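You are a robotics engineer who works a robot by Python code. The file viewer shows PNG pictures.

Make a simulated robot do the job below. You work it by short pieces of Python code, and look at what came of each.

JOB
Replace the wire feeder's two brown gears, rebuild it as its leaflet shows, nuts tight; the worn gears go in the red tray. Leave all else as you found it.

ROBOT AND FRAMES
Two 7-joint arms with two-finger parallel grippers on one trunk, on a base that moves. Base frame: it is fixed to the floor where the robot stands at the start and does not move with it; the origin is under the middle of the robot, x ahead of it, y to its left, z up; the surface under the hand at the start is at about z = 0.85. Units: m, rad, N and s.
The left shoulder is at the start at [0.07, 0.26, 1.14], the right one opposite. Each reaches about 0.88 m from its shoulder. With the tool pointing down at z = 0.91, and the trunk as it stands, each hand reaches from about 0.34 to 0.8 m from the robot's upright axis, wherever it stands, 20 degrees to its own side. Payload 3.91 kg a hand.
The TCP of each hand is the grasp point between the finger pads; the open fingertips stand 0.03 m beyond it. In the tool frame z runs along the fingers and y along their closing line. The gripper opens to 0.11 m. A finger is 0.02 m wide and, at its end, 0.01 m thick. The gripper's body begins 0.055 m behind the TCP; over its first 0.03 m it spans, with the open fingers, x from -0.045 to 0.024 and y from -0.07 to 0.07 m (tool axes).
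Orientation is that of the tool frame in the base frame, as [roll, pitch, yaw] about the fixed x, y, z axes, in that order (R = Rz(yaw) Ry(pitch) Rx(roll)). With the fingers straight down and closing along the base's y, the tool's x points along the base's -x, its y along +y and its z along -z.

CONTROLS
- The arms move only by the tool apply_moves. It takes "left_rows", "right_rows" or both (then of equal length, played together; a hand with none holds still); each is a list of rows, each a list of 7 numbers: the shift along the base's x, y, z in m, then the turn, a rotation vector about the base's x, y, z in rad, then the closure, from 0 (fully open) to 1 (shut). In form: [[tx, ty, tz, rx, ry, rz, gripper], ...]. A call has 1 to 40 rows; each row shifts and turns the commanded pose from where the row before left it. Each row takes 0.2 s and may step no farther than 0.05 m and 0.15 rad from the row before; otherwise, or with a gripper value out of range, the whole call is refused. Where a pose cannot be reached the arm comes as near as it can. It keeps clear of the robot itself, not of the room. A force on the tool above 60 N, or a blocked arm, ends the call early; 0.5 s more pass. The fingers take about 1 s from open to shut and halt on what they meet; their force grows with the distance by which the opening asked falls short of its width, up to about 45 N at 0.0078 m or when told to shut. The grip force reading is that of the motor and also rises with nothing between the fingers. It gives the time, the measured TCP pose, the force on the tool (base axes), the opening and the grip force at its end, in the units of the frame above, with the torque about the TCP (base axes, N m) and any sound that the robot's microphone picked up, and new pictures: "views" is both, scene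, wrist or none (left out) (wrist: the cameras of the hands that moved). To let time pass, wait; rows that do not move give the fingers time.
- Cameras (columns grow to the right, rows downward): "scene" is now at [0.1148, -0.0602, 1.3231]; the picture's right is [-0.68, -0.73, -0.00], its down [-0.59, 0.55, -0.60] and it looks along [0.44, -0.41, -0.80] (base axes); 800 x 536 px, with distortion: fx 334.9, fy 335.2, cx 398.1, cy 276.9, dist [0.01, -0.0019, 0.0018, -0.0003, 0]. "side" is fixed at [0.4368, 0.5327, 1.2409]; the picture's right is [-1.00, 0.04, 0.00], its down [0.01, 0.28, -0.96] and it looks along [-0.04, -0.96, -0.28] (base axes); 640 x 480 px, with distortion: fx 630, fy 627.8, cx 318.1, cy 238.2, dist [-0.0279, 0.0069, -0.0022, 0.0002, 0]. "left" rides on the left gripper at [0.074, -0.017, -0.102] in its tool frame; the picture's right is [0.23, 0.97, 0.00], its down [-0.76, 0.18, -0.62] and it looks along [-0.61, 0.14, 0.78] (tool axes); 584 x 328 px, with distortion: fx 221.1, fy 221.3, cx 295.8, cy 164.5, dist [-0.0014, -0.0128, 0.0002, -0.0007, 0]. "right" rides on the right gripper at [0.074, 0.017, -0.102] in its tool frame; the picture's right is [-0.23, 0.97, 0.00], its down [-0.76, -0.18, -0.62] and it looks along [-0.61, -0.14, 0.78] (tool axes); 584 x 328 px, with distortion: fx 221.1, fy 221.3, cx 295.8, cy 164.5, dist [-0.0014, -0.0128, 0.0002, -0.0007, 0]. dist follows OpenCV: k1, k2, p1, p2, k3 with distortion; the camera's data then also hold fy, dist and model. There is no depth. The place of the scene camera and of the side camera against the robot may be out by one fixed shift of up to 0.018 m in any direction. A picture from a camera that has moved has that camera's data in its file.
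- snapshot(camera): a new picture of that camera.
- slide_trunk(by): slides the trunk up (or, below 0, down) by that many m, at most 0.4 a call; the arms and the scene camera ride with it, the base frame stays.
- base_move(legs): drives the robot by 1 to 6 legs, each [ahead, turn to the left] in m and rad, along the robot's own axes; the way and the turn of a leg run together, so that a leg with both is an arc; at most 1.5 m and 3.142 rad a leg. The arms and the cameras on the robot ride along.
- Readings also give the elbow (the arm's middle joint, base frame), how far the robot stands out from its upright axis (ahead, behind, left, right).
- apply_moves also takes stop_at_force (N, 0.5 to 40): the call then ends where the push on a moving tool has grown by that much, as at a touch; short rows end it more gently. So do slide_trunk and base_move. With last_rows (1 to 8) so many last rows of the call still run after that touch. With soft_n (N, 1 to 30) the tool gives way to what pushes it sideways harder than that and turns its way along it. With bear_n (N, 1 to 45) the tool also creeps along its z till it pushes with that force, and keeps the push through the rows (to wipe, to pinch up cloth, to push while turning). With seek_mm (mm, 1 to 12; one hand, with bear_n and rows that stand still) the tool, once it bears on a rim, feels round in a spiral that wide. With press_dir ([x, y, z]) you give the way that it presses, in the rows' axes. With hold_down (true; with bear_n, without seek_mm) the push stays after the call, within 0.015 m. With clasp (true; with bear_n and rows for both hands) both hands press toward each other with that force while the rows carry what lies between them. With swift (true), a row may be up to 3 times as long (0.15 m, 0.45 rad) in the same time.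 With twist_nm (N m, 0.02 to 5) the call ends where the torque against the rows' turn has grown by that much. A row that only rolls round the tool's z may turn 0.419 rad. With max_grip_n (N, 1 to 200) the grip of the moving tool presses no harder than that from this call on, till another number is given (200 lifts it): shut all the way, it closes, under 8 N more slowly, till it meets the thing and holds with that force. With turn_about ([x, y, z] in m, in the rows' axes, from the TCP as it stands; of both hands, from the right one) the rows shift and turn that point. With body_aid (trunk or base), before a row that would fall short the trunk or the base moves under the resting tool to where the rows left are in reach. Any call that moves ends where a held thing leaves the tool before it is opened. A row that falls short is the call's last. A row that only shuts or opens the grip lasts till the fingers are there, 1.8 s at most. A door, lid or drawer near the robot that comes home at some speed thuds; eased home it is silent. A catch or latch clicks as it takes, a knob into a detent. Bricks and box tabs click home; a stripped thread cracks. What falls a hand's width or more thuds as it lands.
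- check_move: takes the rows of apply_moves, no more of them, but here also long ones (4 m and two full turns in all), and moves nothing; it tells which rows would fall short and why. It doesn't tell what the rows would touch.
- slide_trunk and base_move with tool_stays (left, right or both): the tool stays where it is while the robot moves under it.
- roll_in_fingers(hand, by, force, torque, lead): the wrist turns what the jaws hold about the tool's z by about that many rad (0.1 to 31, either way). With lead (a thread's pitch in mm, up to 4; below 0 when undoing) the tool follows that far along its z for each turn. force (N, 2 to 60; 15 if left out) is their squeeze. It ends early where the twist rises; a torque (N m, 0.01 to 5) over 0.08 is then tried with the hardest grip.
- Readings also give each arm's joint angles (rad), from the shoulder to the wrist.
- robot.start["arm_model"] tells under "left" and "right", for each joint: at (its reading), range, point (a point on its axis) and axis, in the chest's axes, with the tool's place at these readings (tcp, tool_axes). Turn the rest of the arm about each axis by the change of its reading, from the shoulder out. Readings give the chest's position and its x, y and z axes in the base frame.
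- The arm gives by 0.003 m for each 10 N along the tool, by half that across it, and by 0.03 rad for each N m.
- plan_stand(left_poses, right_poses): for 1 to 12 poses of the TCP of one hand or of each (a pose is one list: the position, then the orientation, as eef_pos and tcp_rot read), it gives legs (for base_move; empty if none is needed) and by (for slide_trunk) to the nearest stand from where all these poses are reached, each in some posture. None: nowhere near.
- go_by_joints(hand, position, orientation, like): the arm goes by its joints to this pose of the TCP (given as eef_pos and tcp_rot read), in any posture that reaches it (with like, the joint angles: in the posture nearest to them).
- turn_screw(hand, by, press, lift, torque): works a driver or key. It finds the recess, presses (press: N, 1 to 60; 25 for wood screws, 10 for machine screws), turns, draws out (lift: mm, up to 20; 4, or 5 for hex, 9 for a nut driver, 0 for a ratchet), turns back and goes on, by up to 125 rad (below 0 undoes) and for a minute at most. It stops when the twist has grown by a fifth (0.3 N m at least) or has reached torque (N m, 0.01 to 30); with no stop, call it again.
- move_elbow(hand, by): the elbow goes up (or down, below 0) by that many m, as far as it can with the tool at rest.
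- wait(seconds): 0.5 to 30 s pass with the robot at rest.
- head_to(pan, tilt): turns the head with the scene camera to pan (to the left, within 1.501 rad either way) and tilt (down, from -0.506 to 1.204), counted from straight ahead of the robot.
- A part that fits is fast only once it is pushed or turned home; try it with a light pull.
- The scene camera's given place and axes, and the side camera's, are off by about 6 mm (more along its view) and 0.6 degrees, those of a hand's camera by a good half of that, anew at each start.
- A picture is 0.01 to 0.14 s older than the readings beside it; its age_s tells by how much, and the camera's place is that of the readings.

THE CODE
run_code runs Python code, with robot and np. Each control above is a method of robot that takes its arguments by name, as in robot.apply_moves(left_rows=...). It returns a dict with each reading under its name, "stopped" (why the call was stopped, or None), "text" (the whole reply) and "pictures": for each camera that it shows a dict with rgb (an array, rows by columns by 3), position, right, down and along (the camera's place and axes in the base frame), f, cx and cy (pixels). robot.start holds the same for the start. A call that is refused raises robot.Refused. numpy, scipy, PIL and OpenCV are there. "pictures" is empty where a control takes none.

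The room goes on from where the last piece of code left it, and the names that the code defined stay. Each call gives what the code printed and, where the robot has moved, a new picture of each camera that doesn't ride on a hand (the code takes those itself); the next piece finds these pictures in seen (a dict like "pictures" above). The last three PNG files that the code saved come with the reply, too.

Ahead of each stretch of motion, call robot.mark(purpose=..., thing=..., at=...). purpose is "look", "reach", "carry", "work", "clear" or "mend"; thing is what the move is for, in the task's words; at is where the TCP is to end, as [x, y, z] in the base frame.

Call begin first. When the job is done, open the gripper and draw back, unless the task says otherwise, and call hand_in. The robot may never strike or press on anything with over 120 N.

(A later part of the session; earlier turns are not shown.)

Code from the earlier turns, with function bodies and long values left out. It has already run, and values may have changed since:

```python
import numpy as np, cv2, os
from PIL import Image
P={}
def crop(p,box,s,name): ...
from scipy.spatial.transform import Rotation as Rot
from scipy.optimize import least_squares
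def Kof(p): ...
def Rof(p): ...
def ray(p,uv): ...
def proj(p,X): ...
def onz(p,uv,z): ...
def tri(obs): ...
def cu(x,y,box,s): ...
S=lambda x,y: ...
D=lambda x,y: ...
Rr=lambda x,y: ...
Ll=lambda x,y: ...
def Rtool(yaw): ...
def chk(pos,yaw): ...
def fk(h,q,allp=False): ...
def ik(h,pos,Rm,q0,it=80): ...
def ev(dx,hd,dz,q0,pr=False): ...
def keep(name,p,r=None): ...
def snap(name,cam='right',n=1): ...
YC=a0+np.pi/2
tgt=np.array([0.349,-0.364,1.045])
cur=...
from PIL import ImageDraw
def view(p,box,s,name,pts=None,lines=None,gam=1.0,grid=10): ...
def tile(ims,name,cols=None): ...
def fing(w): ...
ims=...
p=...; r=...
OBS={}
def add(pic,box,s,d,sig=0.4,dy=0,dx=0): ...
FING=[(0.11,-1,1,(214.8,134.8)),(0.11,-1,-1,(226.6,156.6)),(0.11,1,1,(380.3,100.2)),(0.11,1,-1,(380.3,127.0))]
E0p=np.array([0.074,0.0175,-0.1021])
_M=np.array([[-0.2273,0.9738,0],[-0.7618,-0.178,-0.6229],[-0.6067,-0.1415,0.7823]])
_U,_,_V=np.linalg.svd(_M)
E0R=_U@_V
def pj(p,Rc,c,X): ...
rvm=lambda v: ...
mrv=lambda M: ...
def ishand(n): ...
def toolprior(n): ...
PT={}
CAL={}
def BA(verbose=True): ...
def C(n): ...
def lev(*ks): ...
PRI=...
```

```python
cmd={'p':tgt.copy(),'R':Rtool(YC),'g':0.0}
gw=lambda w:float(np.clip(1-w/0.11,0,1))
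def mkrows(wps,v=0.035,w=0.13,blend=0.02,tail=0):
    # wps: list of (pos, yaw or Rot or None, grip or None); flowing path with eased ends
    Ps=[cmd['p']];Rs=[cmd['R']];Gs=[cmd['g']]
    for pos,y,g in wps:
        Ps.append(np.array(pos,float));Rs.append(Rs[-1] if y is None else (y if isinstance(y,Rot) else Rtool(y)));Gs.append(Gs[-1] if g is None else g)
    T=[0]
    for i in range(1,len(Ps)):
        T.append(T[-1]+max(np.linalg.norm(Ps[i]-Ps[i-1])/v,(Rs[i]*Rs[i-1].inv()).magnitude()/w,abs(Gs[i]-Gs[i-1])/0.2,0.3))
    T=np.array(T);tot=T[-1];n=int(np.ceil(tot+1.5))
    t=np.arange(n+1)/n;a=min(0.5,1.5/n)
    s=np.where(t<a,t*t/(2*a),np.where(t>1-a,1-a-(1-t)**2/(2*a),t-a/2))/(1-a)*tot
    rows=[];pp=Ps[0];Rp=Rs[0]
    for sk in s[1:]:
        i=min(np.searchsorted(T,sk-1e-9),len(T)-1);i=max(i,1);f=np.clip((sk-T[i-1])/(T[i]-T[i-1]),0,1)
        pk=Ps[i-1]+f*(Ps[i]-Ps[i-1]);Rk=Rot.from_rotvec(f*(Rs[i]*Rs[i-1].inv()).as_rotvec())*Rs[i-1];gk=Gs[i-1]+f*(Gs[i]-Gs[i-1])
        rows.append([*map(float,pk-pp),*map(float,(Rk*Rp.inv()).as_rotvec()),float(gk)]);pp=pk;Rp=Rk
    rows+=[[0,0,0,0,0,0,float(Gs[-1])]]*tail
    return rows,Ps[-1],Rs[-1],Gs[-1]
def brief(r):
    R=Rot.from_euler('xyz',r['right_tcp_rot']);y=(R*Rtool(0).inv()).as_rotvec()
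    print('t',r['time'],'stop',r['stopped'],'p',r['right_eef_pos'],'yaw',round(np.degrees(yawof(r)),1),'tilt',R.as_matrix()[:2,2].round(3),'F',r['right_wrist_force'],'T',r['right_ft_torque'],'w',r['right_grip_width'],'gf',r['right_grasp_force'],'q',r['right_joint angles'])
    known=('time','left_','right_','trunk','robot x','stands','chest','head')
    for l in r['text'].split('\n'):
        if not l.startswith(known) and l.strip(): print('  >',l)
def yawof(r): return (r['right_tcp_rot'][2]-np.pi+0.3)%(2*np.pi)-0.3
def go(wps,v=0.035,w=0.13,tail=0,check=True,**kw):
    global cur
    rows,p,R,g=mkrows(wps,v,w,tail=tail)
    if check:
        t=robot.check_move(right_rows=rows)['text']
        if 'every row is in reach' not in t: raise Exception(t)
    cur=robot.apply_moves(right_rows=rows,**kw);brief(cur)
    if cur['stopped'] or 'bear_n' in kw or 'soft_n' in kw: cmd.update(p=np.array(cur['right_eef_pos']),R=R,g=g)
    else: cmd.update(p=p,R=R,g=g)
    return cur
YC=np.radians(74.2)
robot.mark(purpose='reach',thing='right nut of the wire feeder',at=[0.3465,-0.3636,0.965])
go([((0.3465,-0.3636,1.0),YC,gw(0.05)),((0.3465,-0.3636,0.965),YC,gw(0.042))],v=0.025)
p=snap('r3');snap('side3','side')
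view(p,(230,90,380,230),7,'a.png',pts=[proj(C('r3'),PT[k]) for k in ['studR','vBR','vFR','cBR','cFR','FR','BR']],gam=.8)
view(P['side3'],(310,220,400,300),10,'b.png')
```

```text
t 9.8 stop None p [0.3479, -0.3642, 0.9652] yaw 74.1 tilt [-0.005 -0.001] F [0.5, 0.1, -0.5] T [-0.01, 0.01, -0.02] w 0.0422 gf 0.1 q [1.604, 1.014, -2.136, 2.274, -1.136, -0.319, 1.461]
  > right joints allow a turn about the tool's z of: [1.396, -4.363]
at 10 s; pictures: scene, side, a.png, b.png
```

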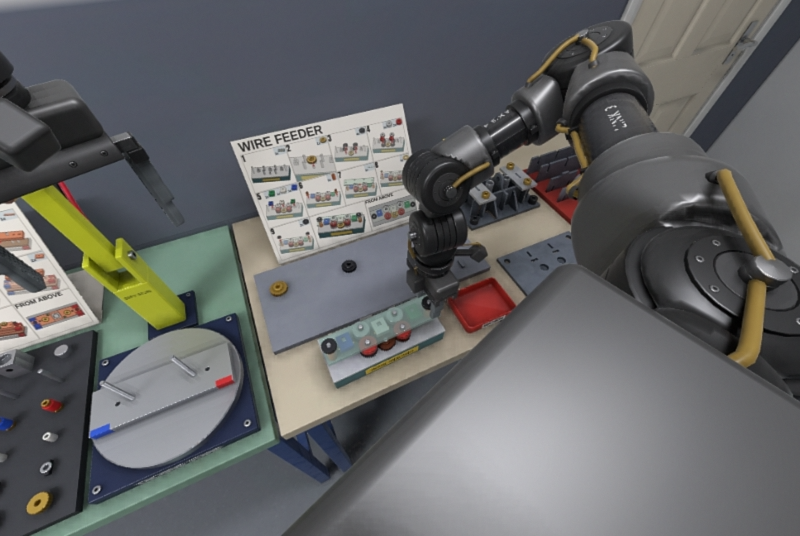

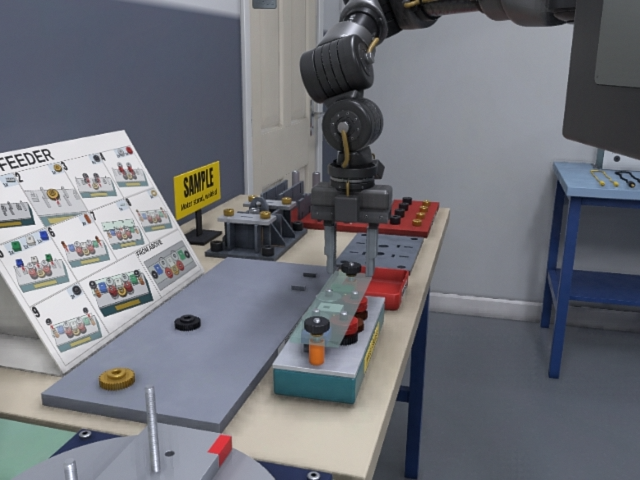

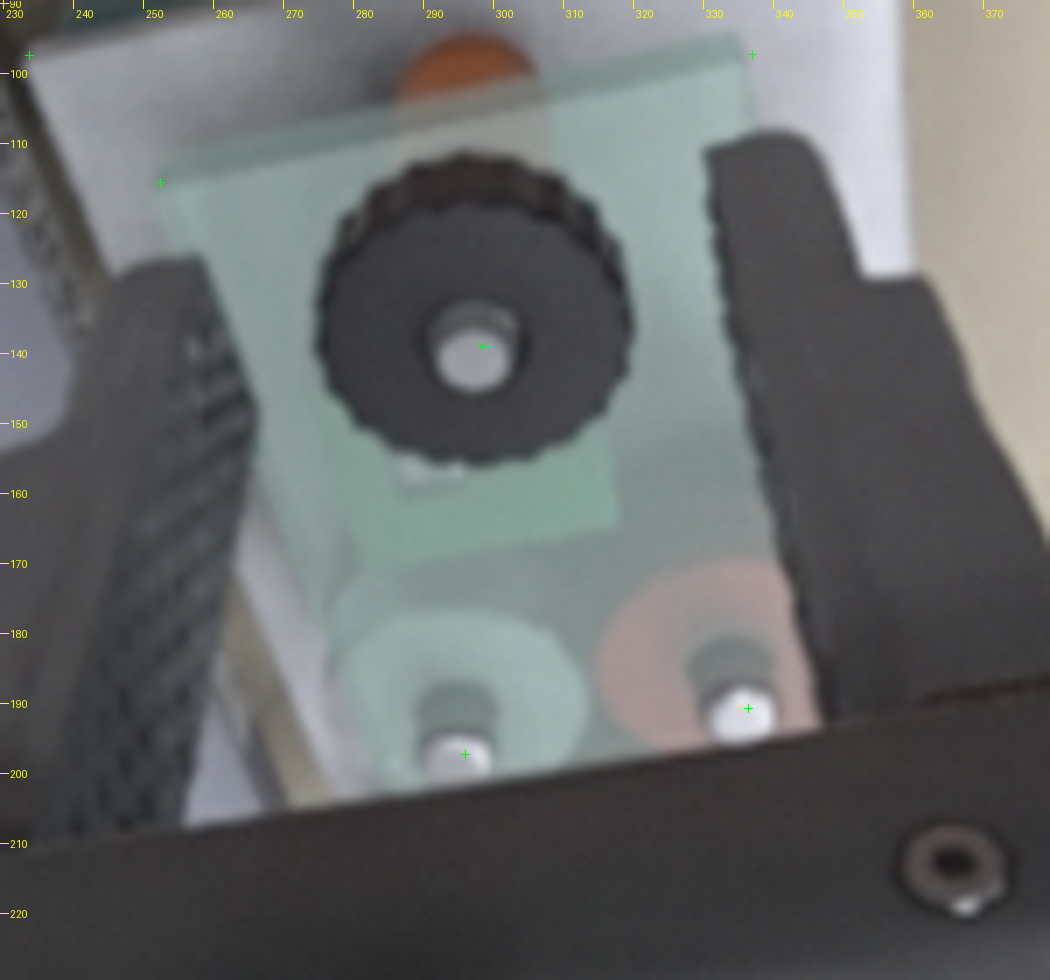

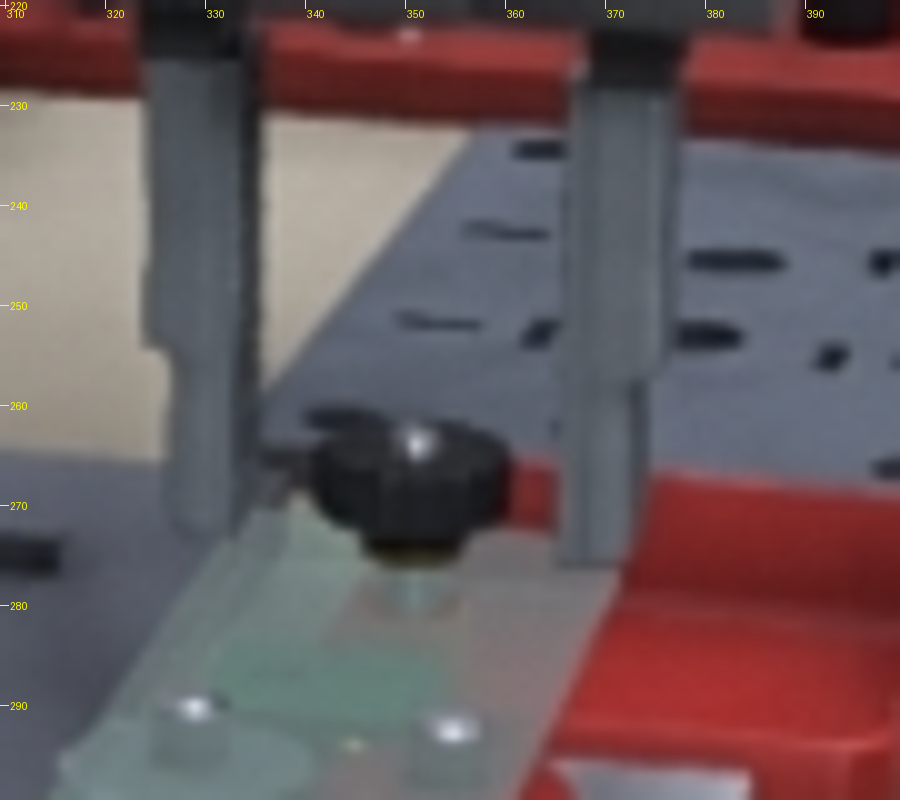

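```python
add('r3',(230,90),7,dict(studR=(473,360),FR=(742,716),BR=(457,760),cBR=(24,57),vBR=(152,185),vFR=(746,57)),sig=0.35)
FING+=[(0.0422,-1,1,tuple(cu(205,255,(230,90),7))),(0.0422,-1,-1,tuple(cu(259,412,(230,90),7))),(0.0422,1,1,tuple(cu(703,150,(230,90),7)))]
BA()
def intool(n,X):
    c=C(n);return c['Rt'].T@(np.array(X)-c['tt'])
print(intool('r3',PT['studR'])*1e3, C('r3')['tt'],C('r3')['Rt'][:,2],cmd['p'])
def circ(c,r,n=60,z=None):
    t=np.linspace(0,2*np.pi,n+1);c=np.array(c,float)
    return np.c_[c[0]+r*np.cos(t),c[1]+r*np.sin(t),np.full(n+1,c[2] if z is None else z)]
s=PT['studR']
def ov(n,items): return [proj(C(n),i) for i in items]
it=[circ(s,0.0035),circ(s,0.015,z=s[2]-0.003),circ(s,0.015,z=s[2]-0.0115),circ(s,0.008,z=PT['vBR'][2])]
c=C('r3');fl=[np.array(l)@c['Rt'].T+c['tt'] for l in fing(0.0422)]
view(P['r3'],(230,90,380,230),7,'a.png',lines=ov('r3',it+fl),gam=.8)
view(P['side3'],(310,220,400,300),10,'b.png',lines=ov('side3',it+fl))
```

```text
cost 80.3 n 134 E [-1.2487 -0.239   1.4178 -2.4385  3.6633  3.3241] sd [0.3426 0.4146 0.4836 1.9979 2.5055 1.5471] fz [-0.4774 -0.0469]
right0 [ 0.   0.3  0.2 -0.   0.  -0. ] rms 0.14 []
right1 [-0.2  0.3  0.1  0.4  0.2 -0.4] rms 0.25 []
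r2 [ 0.6 -0.7  0.1 -0.1 -0.2  0. ] rms 0.14 []
scene0 [-1.6 -3.8  2.4 -2.7  1.5  5.4] rms 0.23 []
side0 [ -3.  -13.1  -0.8  -1.4  -5.9   7.2] rms 0.31 [('wFL', [-1.4, 0.3])]
r3 [-0.3  0.  -0.3 -0.  -0.1  0.3] rms 0.2 []
studR [ 0.3468 -0.3638  0.9471] [0.4 0.6 1.3]
BR [ 0.3832 -0.3015  0.9289] [0.6 0.8 1.2]
BL [ 0.4038 -0.2282  0.9289] [0.7 1.2 1.2]
FL [ 0.3691 -0.218   0.9289] [0.6 1.2 1.2]
cBR [ 0.3895 -0.394   0.8917] [0.6 0.5 1.4]
cBL [ 0.4575 -0.153   0.8917] [1.  1.7 1.4]
vBR [ 0.3702 -0.3854  0.9287] [0.6 0.5 1.4]
wFR [ 0.3646 -0.2713  0.9191] [0.6 1.  1.3]
wFL [ 0.3721 -0.2446  0.9191] [0.6 1.1 1.3]
wBL [ 0.4029 -0.2535  0.9191] [0.7 1.1 1.3]
wBR [ 0.3954 -0.2797  0.9191] [0.6 0.9 1.3]
mFR [ 0.348  -0.5966  0.8618] [0.9 1.5 2.2]
rib2 [ 0.4029 -0.5478  0.867 ] [1.  1.2 2. ]
rib1 [ 0.4245 -0.4806  0.867 ] [1.  0.9 2. ]
studL [ 0.4061 -0.1556  0.9471] [0.8 1.5 1.3]
vBL [ 0.4372 -0.1506  0.9288] [1.  1.6 1.4]
mFL [ 0.513  -0.0736  0.8618] [1.6 2.2 2.2]
mBR [ 0.5605 -0.6656  0.8618] [2.2 2.2 2.2]
black [ 0.5857 -0.3307  0.8774] [1.8 1.6 2.1]
FR [ 0.3482 -0.2914  0.9289] [0.5 0.9 1.2]
pin [ 0.3582 -0.2545  0.9042] [0.7 1.2 1.6]
cFR [ 0.2944 -0.366   0.8917] [0.6 0.7 1.4]
vFR [ 0.3152 -0.3696  0.9287] [0.4 0.6 1.4]
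cFL [ 0.3625 -0.1261  0.8917] [1.  1.8 1.4]
brass [ 0.6444 -0.1651  0.8789] [2.5 2.4 2.3]
[ 0.0012  0.5747 17.9983] [ 0.3474 -0.3639  0.9651] [-0.0041  0.0002 -1.    ] [ 0.3465 -0.3636  0.965 ]
at 10 s; pictures: a.png, b.png
```

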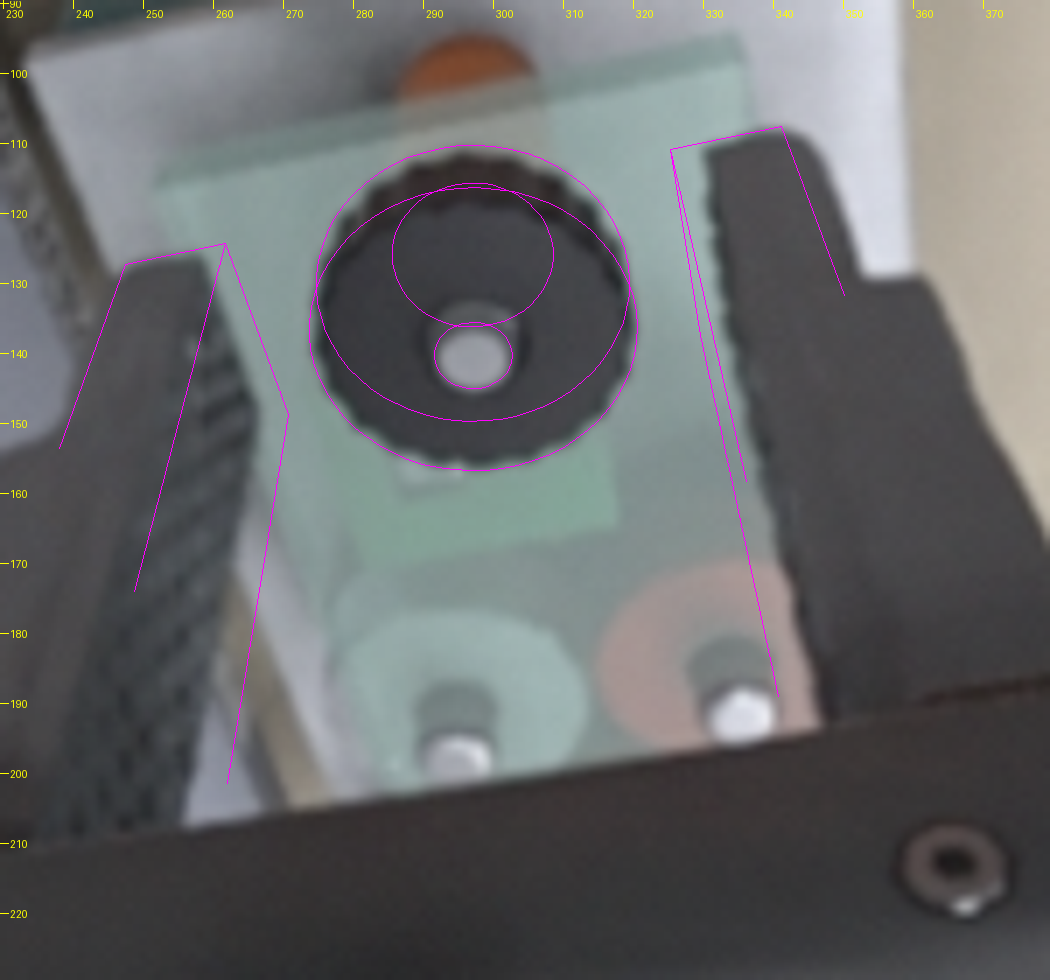

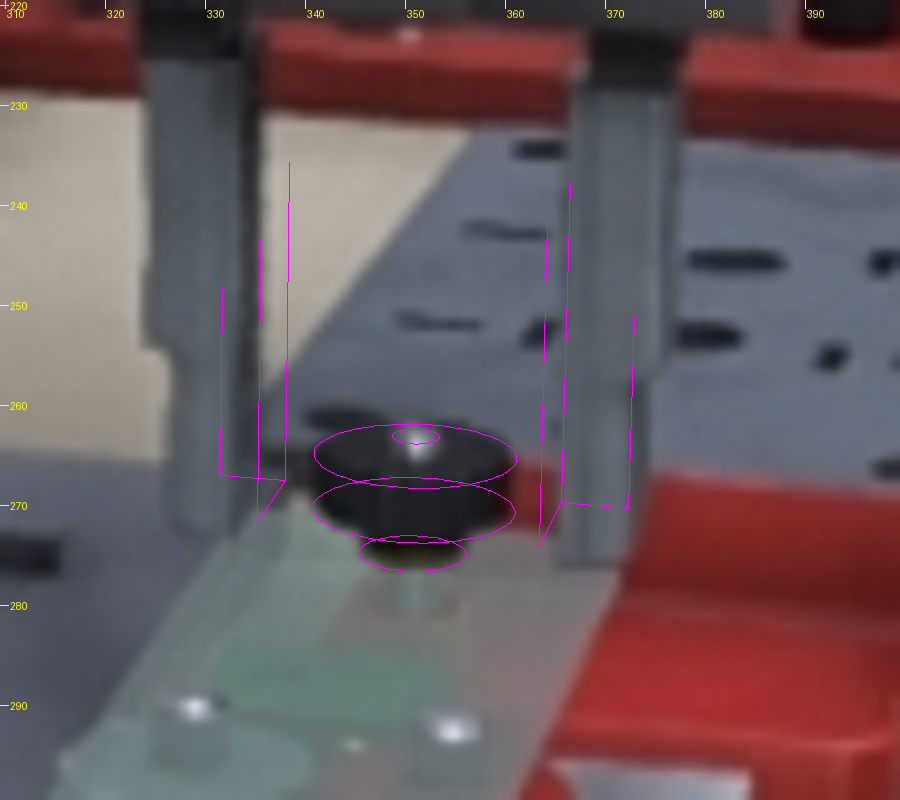

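```python
p=snap('r3b');snap('side3b','side');print(p['age_s'],P['r3']['age_s'],p['position'],P['r3']['position'])
view(P['r3b'],(230,90,380,230),7,'a.png',lines=ov('r3',it+fl),gam=.8)
view(P['side3b'],(310,220,400,300),10,'b.png',lines=ov('side3',it+fl))
```

```text
0.121 0.121 [ 0.3109 -0.4302  1.0678] [ 0.3109 -0.4302  1.0678]
at 10 s; pictures: a.png, b.png
```

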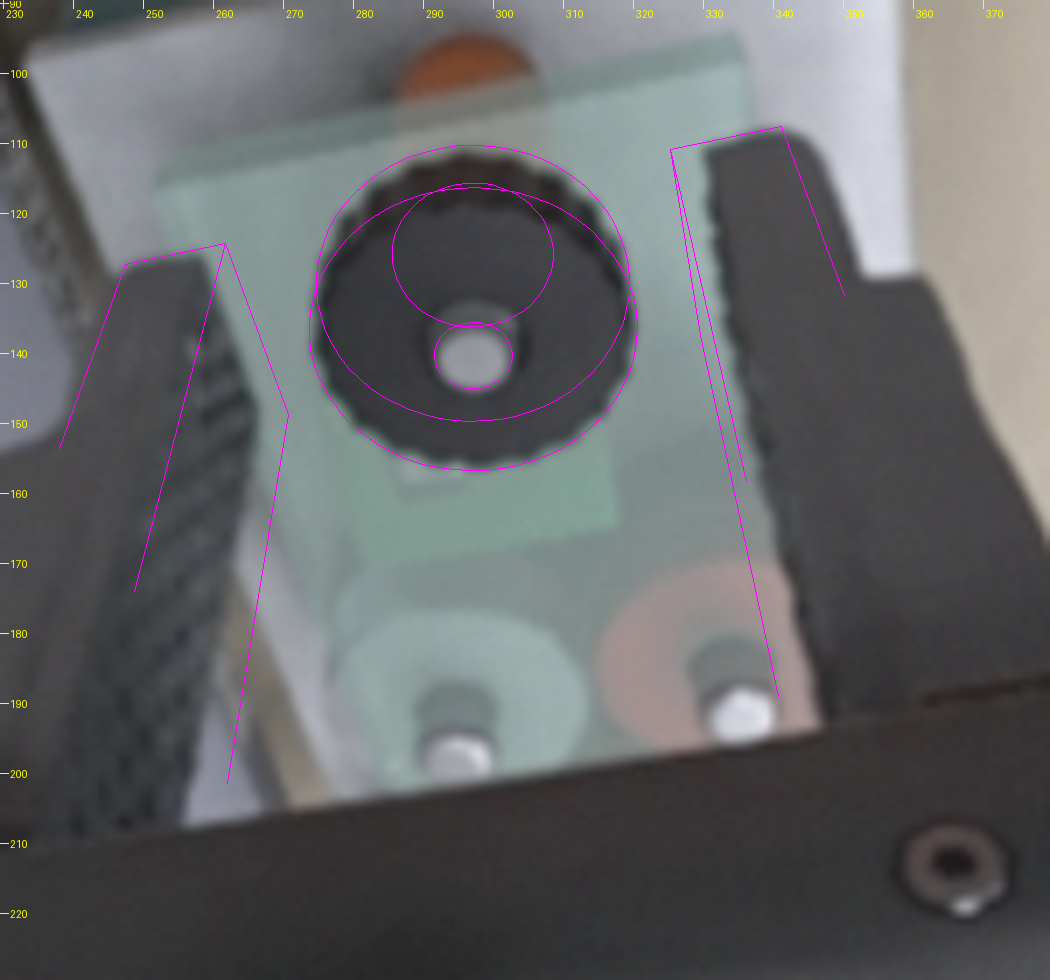

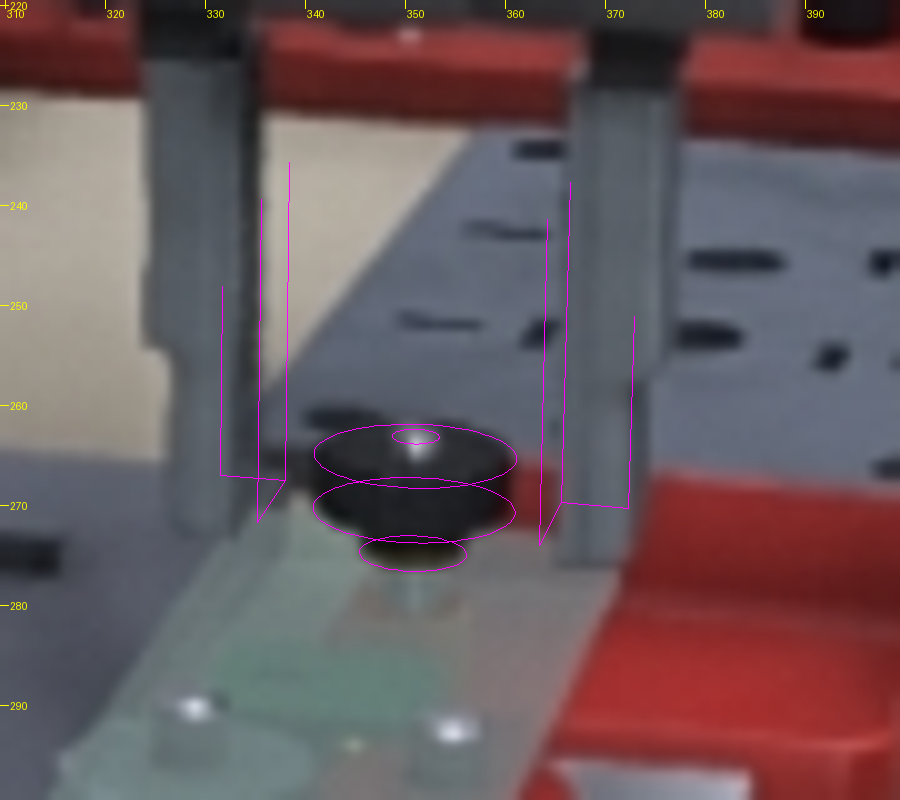

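```python
cur=robot.wait(seconds=0.5);brief(cur)
p=snap('r3c');snap('side3c','side');print(p['age_s'],p['position'])
view(P['r3c'],(230,90,380,230),7,'a.png',lines=ov('r3',it+fl),gam=.8)
view(P['side3c'],(310,220,400,300),10,'b.png',lines=ov('side3',it+fl))
```

```text
t 10.3 stop None p [0.3478, -0.3642, 0.9653] yaw 74.1 tilt [-0.005 -0.001] F [0.6, -0.5, 1.2] T [-0.03, -0.01, 0.0] w 0.0422 gf 0.1 q [1.604, 1.016, -2.136, 2.274, -1.136, -0.319, 1.461]
0.131 [ 0.3108 -0.4301  1.0679]
at 10 s; pictures: scene, side, a.png, b.png
```

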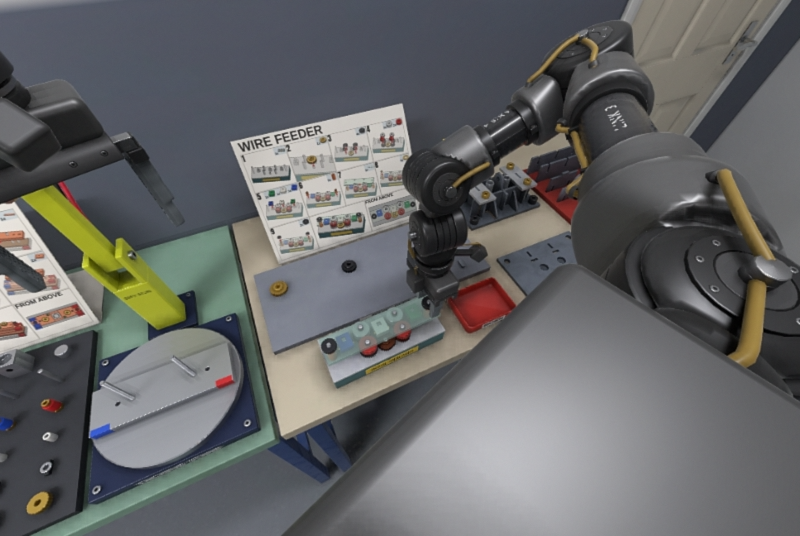

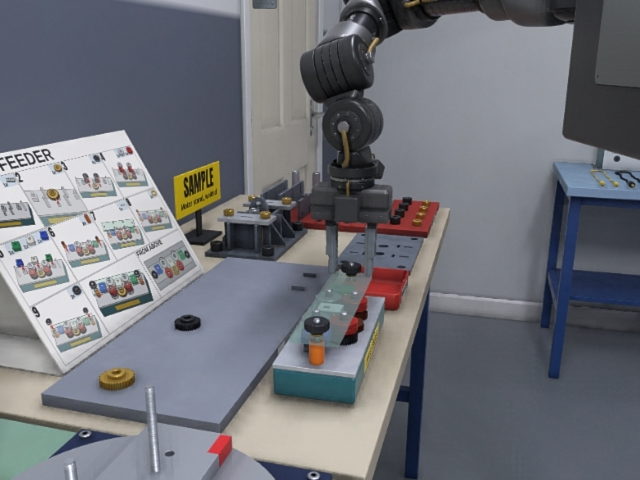

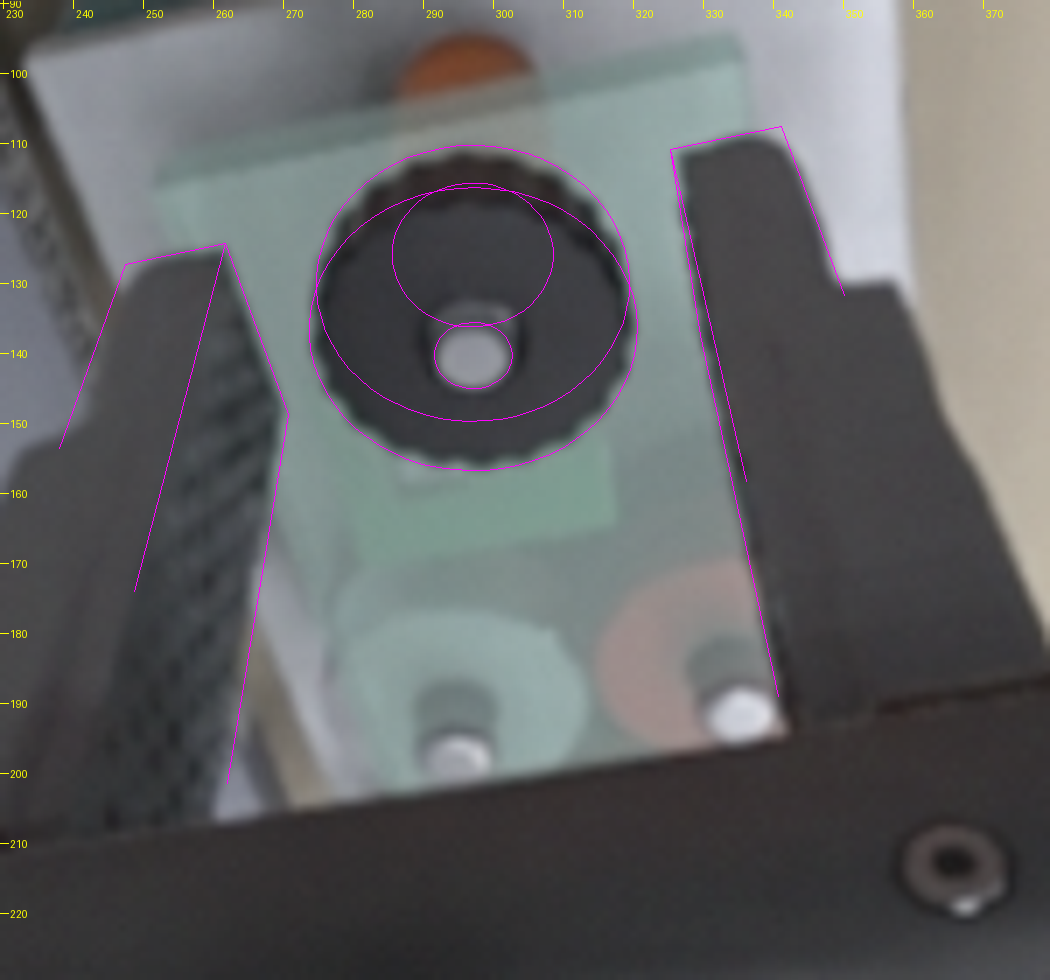

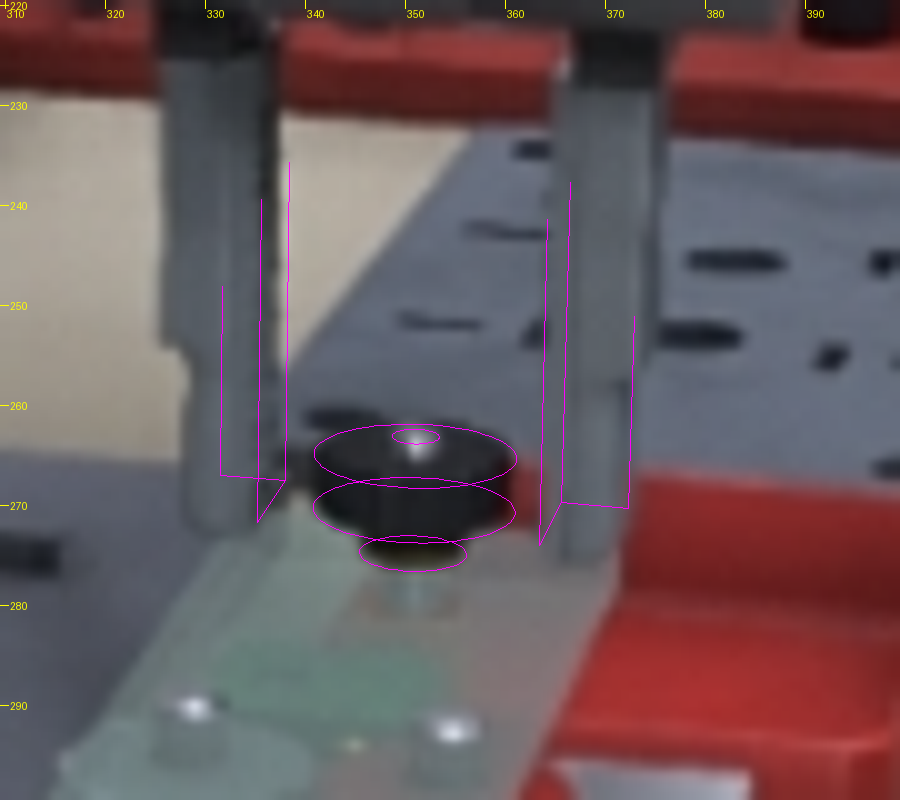

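```python
del OBS['r3'];FING=FING[:4]
add('r3c',(230,90),7,dict(studR=(471,358),FR=(740,715),BR=(455,759),cBR=(22,56),vBR=(151,184),vFR=(745,56)),sig=0.35)
FING+=[(0.0422,-1,1,tuple(cu(225,247,(230,90),7))),(0.0422,-1,-1,tuple(cu(283,409,(230,90),7))),(0.0422,1,1,tuple(cu(677,153,(230,90),7)))]
TOBS=[('r3c',(-0.0095,-0.0211,0.03),cu(252,535,(310,220),10),0.5),('r3c',(-0.0095,0.0211,0.03),cu(556,562,(310,220),10),0.5)]
def BA(verbose=True):
    pics=list(OBS);cnt={}
    for n in pics:
        for k in OBS[n]:cnt[k]=cnt.get(k,0)+1
    names=[k for k in cnt if cnt[k]>=2]
    for k in names:
        if k not in PT: PT[k]=tri([(C(n),OBS[n][k][0]) for n in pics if k in OBS[n]])[0]
    ix={k:i for i,k in enumerate(names)};pr={n:toolprior(n) if ishand(n) else (P[n]['position'],Rof(P[n])) for n in pics}
    ob={n:([ix[k] for k in OBS[n] if k in ix],np.array([OBS[n][k][0] for k in OBS[n] if k in ix]),np.array([OBS[n][k][1] for k in OBS[n] if k in ix])) for n in pics}
    def un(x):
        E=x[:6];fz=x[6:9];D=x[9:9+6*len(pics)].reshape(-1,6);X=x[9+6*len(pics):].reshape(-1,3);return E,fz,D,X
    def cam(n,E,d):
        t,Rm=pr[n]
        if ishand(n):
            Rt=rvm(d[3:])@Rm;tt=t+d[:3];return rvm(E[3:])@E0R@Rt.T,tt+Rt@(E0p+E[:3]),tt,Rt
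        return rvm(d[3:])@Rm,t+d[:3],None,None
    def res(x):
        E,fz,D,X=un(x);r=[E[:3]/0.002,E[3:]/0.004,fz/0.0004];cs={}
        r.append(((pj(P['r2'],rvm(E[3:])@E0R,E0p+E[:3],np.array([[sx*(0.01+fz[0]),s*(w/2+fz[2]),0.03+fz[1]] for w,s,sx,uv in FING]))-np.array([f[3] for f in FING]))/0.3).ravel())
        for n,d in zip(pics,D):
            r+= [d[:3]/0.0005,d[3:]/0.001] if ishand(n) else [d[:3]/0.008,d[3:]/0.008]
            cs[n]=cam(n,E,d);Rc,c,_,_=cs[n];i,uv,sg=ob[n]
            r.append(((pj(P[n],Rc,c,X[i])-uv)/sg[:,None]).ravel())
        for n,tp,uv,sg in TOBS:
            r.append((pj(P['side0'],cs['side0'][0],cs['side0'][1],cs[n][2]+cs[n][3]@(np.array(tp)+[0,0,fz[1]]))[0]-uv)/sg)
        g={k:X[ix[k]] for k in names}
        for f in PRI: r.append(np.atleast_1d(f(g)))
        return np.concatenate(r)
    x0=np.r_[CAL.get('E',np.zeros(6)),CAL.get('fz3',np.zeros(3)),np.concatenate([CAL.get(('d',n),np.zeros(6)) for n in pics]),np.concatenate([PT[k] for k in names])]
    s=least_squares(res,x0,loss='soft_l1',f_scale=1.5,x_scale=1e-3,max_nfev=20)
    E,fz,D,X=un(s.x);CAL['E']=E;CAL['fz3']=fz
    cov=np.linalg.inv(s.jac.T@s.jac);sd=un(np.sqrt(np.diag(cov)))
    for k in names:PT[k]=X[ix[k]]
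    for n,d in zip(pics,D):
        CAL[('d',n)]=d;CAL[('cam',n)]=cam(n,E,d)
    if verbose:
        print('cost',round(s.cost,1),'n',len(s.fun)-len(x0),'E',E*1e3,'sd',sd[0]*1e3,'fz',fz*1e3)
        for n,d in zip(pics,D):
            Rc,c,_,_=cam(n,E,d);i,uv,sg=ob[n];e=pj(P[n],Rc,c,X[i])-uv
            print(n,(d*1e3).round(1),'rms',np.sqrt((e**2).mean()).round(2),[(names[j],ee.round(1).tolist()) for j,ee in zip(i,e) if np.abs(ee).max()>1.0])
        for k in (names if verbose is True else verbose):print(k,PT[k],(sd[3][ix[k]]*1e3).round(1))
BA(['studR','studL','FR','BR','vBR','cBR','mFR','rib1'])
print(intool('r3c',PT['studR'])*1e3, C('r3c')['tt'],C('r3c')['Rt'][:,2],cmd['p'])
```

```text
cost 27.1 n 138 E [-0.2731 -0.0651 -0.0944 -1.1827  3.731   4.3833] sd [0.4172 0.3825 0.6051 1.9451 2.3585 1.4672] fz [-0.3891  0.0115  0.6091]
right0 [ 0.3 -0.1  0.3 -0.  -0.1 -0.1] rms 0.15 []
right1 [-0.1  0.1 -0.   0.1  0.2 -0.5] rms 0.25 []
r2 [ 0.3 -0.5 -0.  -0.1 -0.1  0. ] rms 0.13 []
scene0 [-1.9 -4.9  3.3 -3.3  1.5  6.2] rms 0.22 []
side0 [ -4.5 -16.3  -0.6  -2.3  -5.    7.5] rms 0.31 [('wFL', [-1.3, 0.3])]
r3c [-0.5  0.5 -0.2  0.  -0.1  0.4] rms 0.18 []
studR [ 0.3462 -0.3643  0.949 ] [0.4 0.5 0.9]
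studL [ 0.4052 -0.1565  0.949 ] [0.8 1.1 0.9]
FR [ 0.3476 -0.2921  0.9309] [0.5 0.7 0.8]
BR [ 0.3825 -0.3021  0.9309] [0.5 0.6 0.8]
vBR [ 0.3695 -0.3859  0.9308] [0.5 0.4 1. ]
cBR [ 0.3889 -0.3945  0.8938] [0.5 0.5 1. ]
mFR [ 0.3477 -0.5969  0.8639] [0.8 1.5 1.9]
rib1 [ 0.4239 -0.4809  0.8693] [0.9 0.9 1.6]
[ 1.0642  0.5783 16.2452] [ 0.3471 -0.3634  0.9653] [-0.0041  0.0002 -1.    ] [ 0.3465 -0.3636  0.965 ]
at 10 s; pictures: none, as the robot has not moved
```

```python
robot.mark(purpose='work',thing='right nut: undo',at=[0.3459,-0.3642,0.9655])
go([((0.3459,-0.3642,0.9655),None,gw(0.036))],check=False)
cur=robot.roll_in_fingers(hand='right',by=-6.3,force=15,torque=0.6,lead=-1.25);brief(cur)
def settle(n,side=True):
    global cur
    cur=robot.wait(seconds=0.5);p=snap(n)
    if side: snap('side_'+n,'side')
    return p
p=settle('r4');brief(cur)
view(p,(230,70,380,210),7,'a.png',pts=[proj(C('r4'),PT[k]) for k in ['studR','vBR','vFR','cBR','cFR','FR','BR']],gam=.8)
tile([view(P[n],(325,245,385,295),10,None,gam=.7) for n in ['side3c','side_r4']],'b.png')
```

```text
t 11.2 stop None p [0.3457, -0.3647, 0.9654] yaw 74.1 tilt [-0.005 -0.001] F [0.5, 0.4, -0.1] T [-0.01, -0.03, -0.04] w 0.0363 gf 0.0 q [1.602, 1.018, -2.136, 2.276, -1.136, -0.321, 1.459]
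  > right joints allow a turn about the tool's z of: [1.396, -4.363]
t 34.8 stop None p [0.3471, -0.3638, 0.965] yaw 255.2 tilt [-0.004 -0.   ] F [-0.3, -0.1, -0.1] T [0.01, 0.0, -0.02] w 0.0454 gf 0.1 q [1.34, 1.073, -1.749, 2.276, -1.347, -0.326, -1.707]
  > fingers rolled: -6.301
  > strokes: 3
t 35.3 stop None p [0.3472, -0.3638, 0.965] yaw 255.2 tilt [-0.004 -0.   ] F [0.1, 0.3, 0.6] T [0.04, 0.0, 0.0] w 0.0454 gf 0.0 q [1.34, 1.073, -1.749, 2.276, -1.347, -0.326, -1.707]
at 35 s; pictures: scene, side, a.png, b.png
```

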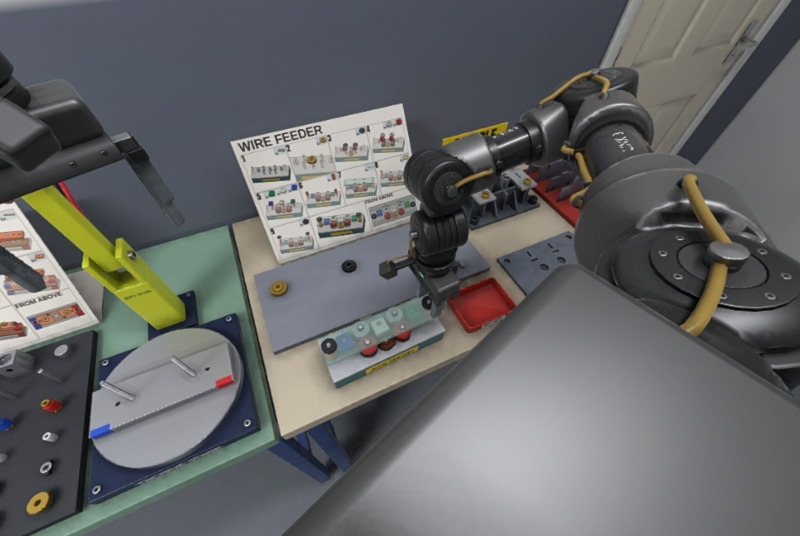

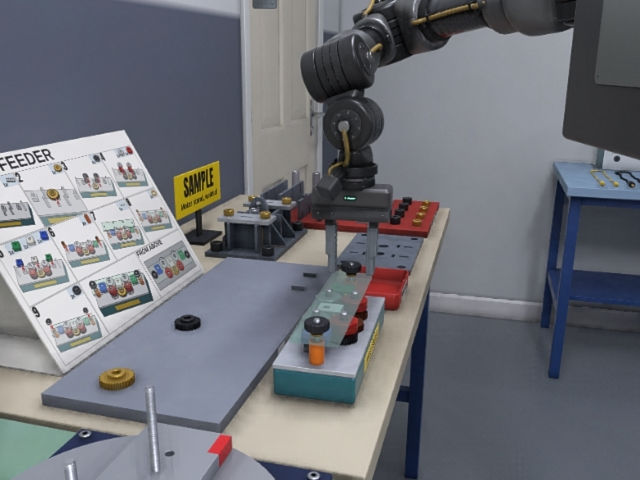

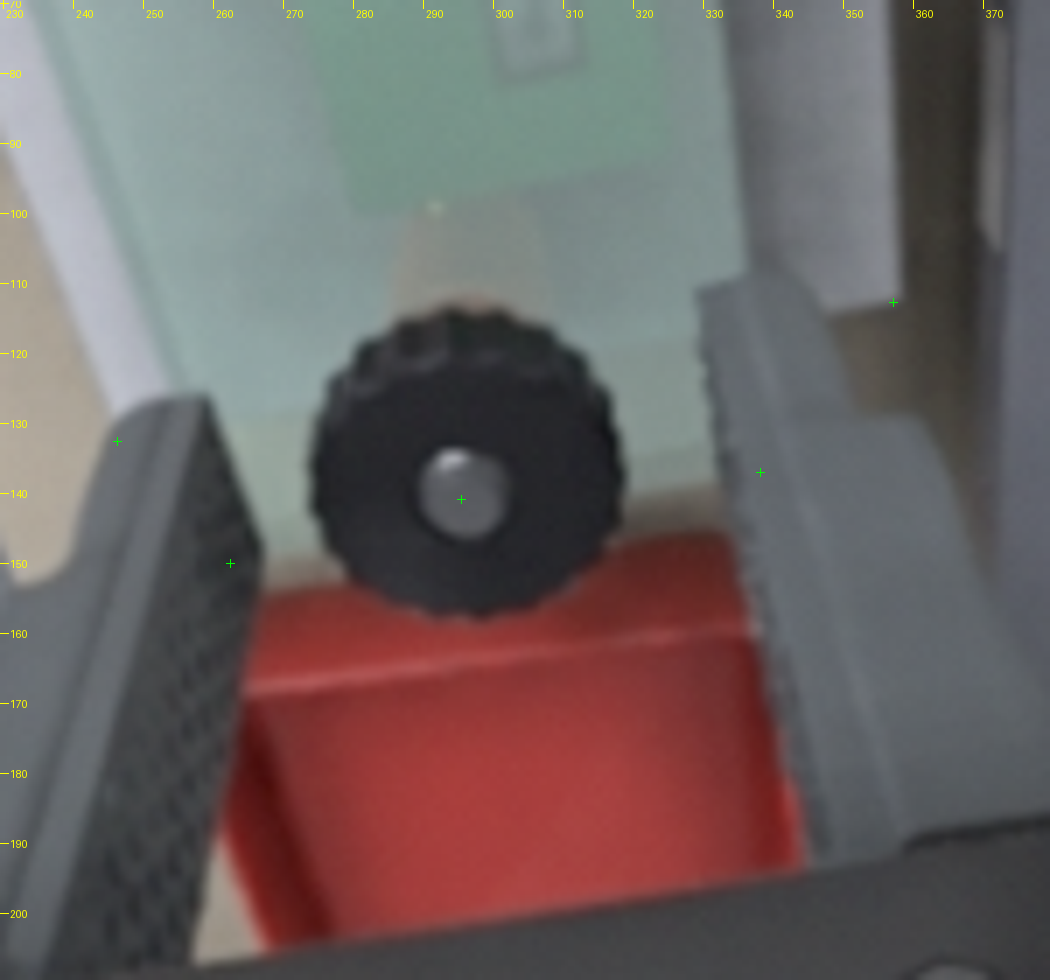

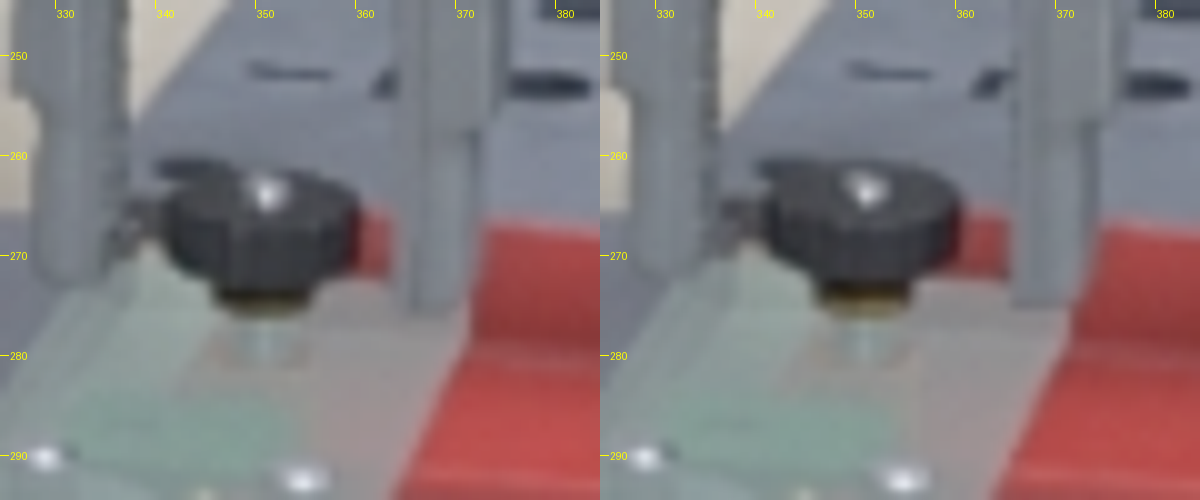

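```python
import time
view(p,(130,0,584,230),3,'a.png',pts=[proj(C('r4'),PT[k]) for k in PT],gam=.8)
add('r4',(230,70),7,dict(studR=(464,499),cBR=(903,303)),sig=0.35)
BA(['studR','studL','FR','BR','vBR','cBR','mFR','rib1'])
print(intool('r4',PT['studR'])*1e3, C('r4')['tt'],C('r4')['Rt'][:,2],cmd['p'])
```

```text
cost 28.7 n 142 E [-0.3537  0.1579  0.0108 -0.9867  5.1659  4.6959] sd [0.4146 0.3713 0.5945 1.854  2.2855 1.446 ] fz [-0.3966  0.0056  0.5833]
right0 [ 0.4 -0.1  0.4  0.  -0.2 -0.2] rms 0.15 []
right1 [-0.1  0.2  0.   0.3  0.1 -0.5] rms 0.24 []
r2 [ 0.4 -0.5 -0.  -0.2 -0.2  0.1] rms 0.13 []
scene0 [-1.3 -5.   2.7 -3.8  0.9  5.7] rms 0.22 []
side0 [ -4.2 -17.4  -0.9  -2.3  -5.3   7.1] rms 0.31 [('wFL', [-1.3, 0.3])]
r3c [-0.4  0.3 -0.2 -0.  -0.2  0.4] rms 0.19 []
r4 [-0.3  0.  -0.2  0.1  0.2 -0. ] rms 0.23 []
studR [ 0.3464 -0.3644  0.949 ] [0.3 0.3 0.7]
studL [ 0.4054 -0.1569  0.949 ] [0.7 1.  0.7]
FR [ 0.3478 -0.2923  0.9309] [0.4 0.6 0.8]
BR [ 0.3827 -0.3023  0.9309] [0.4 0.5 0.7]
vBR [ 0.3697 -0.386   0.9308] [0.4 0.4 0.9]
cBR [ 0.3892 -0.3947  0.8939] [0.4 0.4 0.8]
mFR [ 0.3478 -0.5972  0.8639] [0.8 1.5 1.9]
rib1 [ 0.424  -0.4811  0.8694] [0.9 0.9 1.5]
[ 0.3072 -0.158  16.9917] [ 0.3465 -0.3647  0.966 ] [-0.0039 -0.0006 -1.    ] [ 0.3459 -0.3642  0.9655]
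at 35 s; pictures: a.png
```

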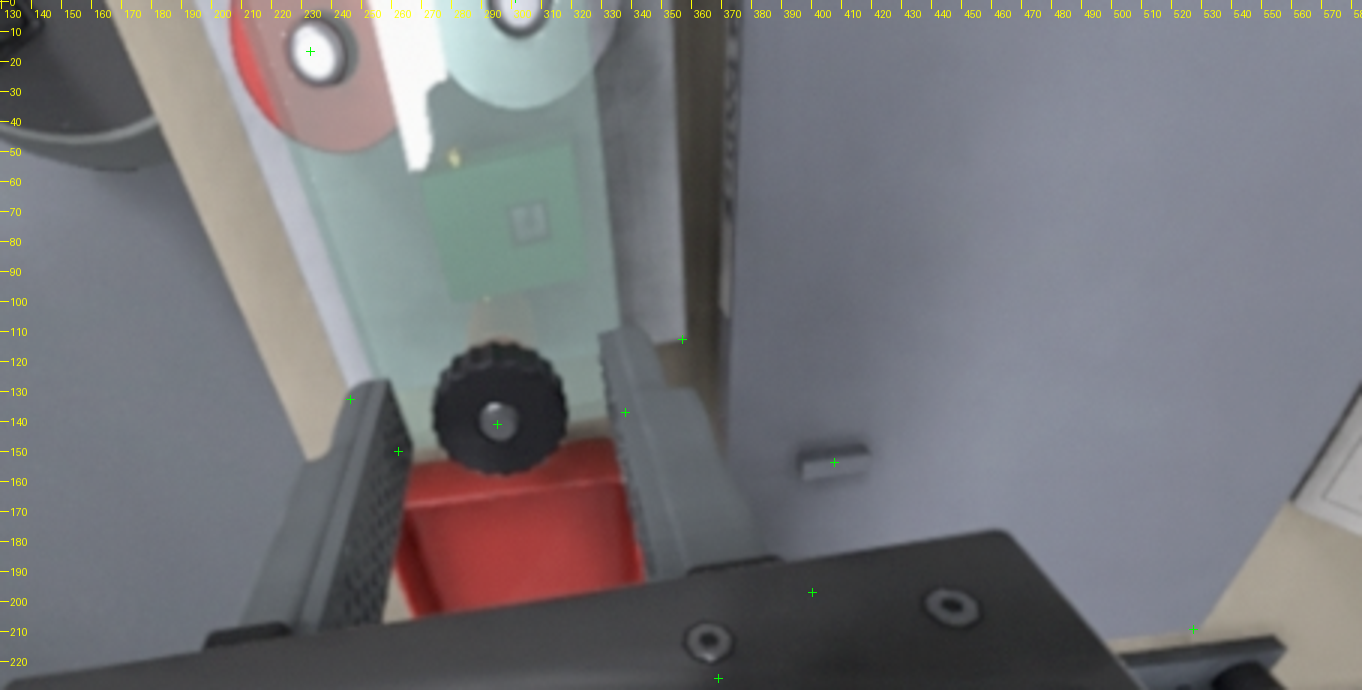

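```python
tile([view(P['r4'],b,10,None,gam=.9) for b in [(215,0,265,40),(385,135,435,175),(505,185,555,225)]],'c.png')
cur=robot.roll_in_fingers(hand='right',by=-31,force=15,lead=-1.25);brief(cur)
p=settle('r5');brief(cur)
view(p,(230,70,380,210),7,'a.png',pts=[proj(C('r5'),PT[k]) for k in ['studR','vBR','vFR','cBR','cFR','FR','BR']],gam=.8)
tile([view(P[n],(325,240,385,290),10,None,gam=.7) for n in ['side3c','side_r5']],'b.png')
```

```text
t 106.3 stop None p [0.3459, -0.3647, 0.9704] yaw 305.9 tilt [ 0.005 -0.006] F [-0.4, 0.0, -0.2] T [0.02, -0.03, -0.02] w 0.0446 gf 0.0 q [1.203, 1.077, -1.546, 2.288, -1.459, -0.335, -2.574]
  > fingers rolled: -16.581
  > strokes: 6
t 106.8 stop None p [0.3459, -0.3647, 0.9704] yaw 305.9 tilt [ 0.005 -0.006] F [-0.3, -0.1, 0.1] T [0.02, -0.02, 0.01] w 0.0446 gf 0.1 q [1.203, 1.077, -1.546, 2.288, -1.459, -0.335, -2.574]
at 107 s; pictures: scene, side, c.png, a.png, b.png
```

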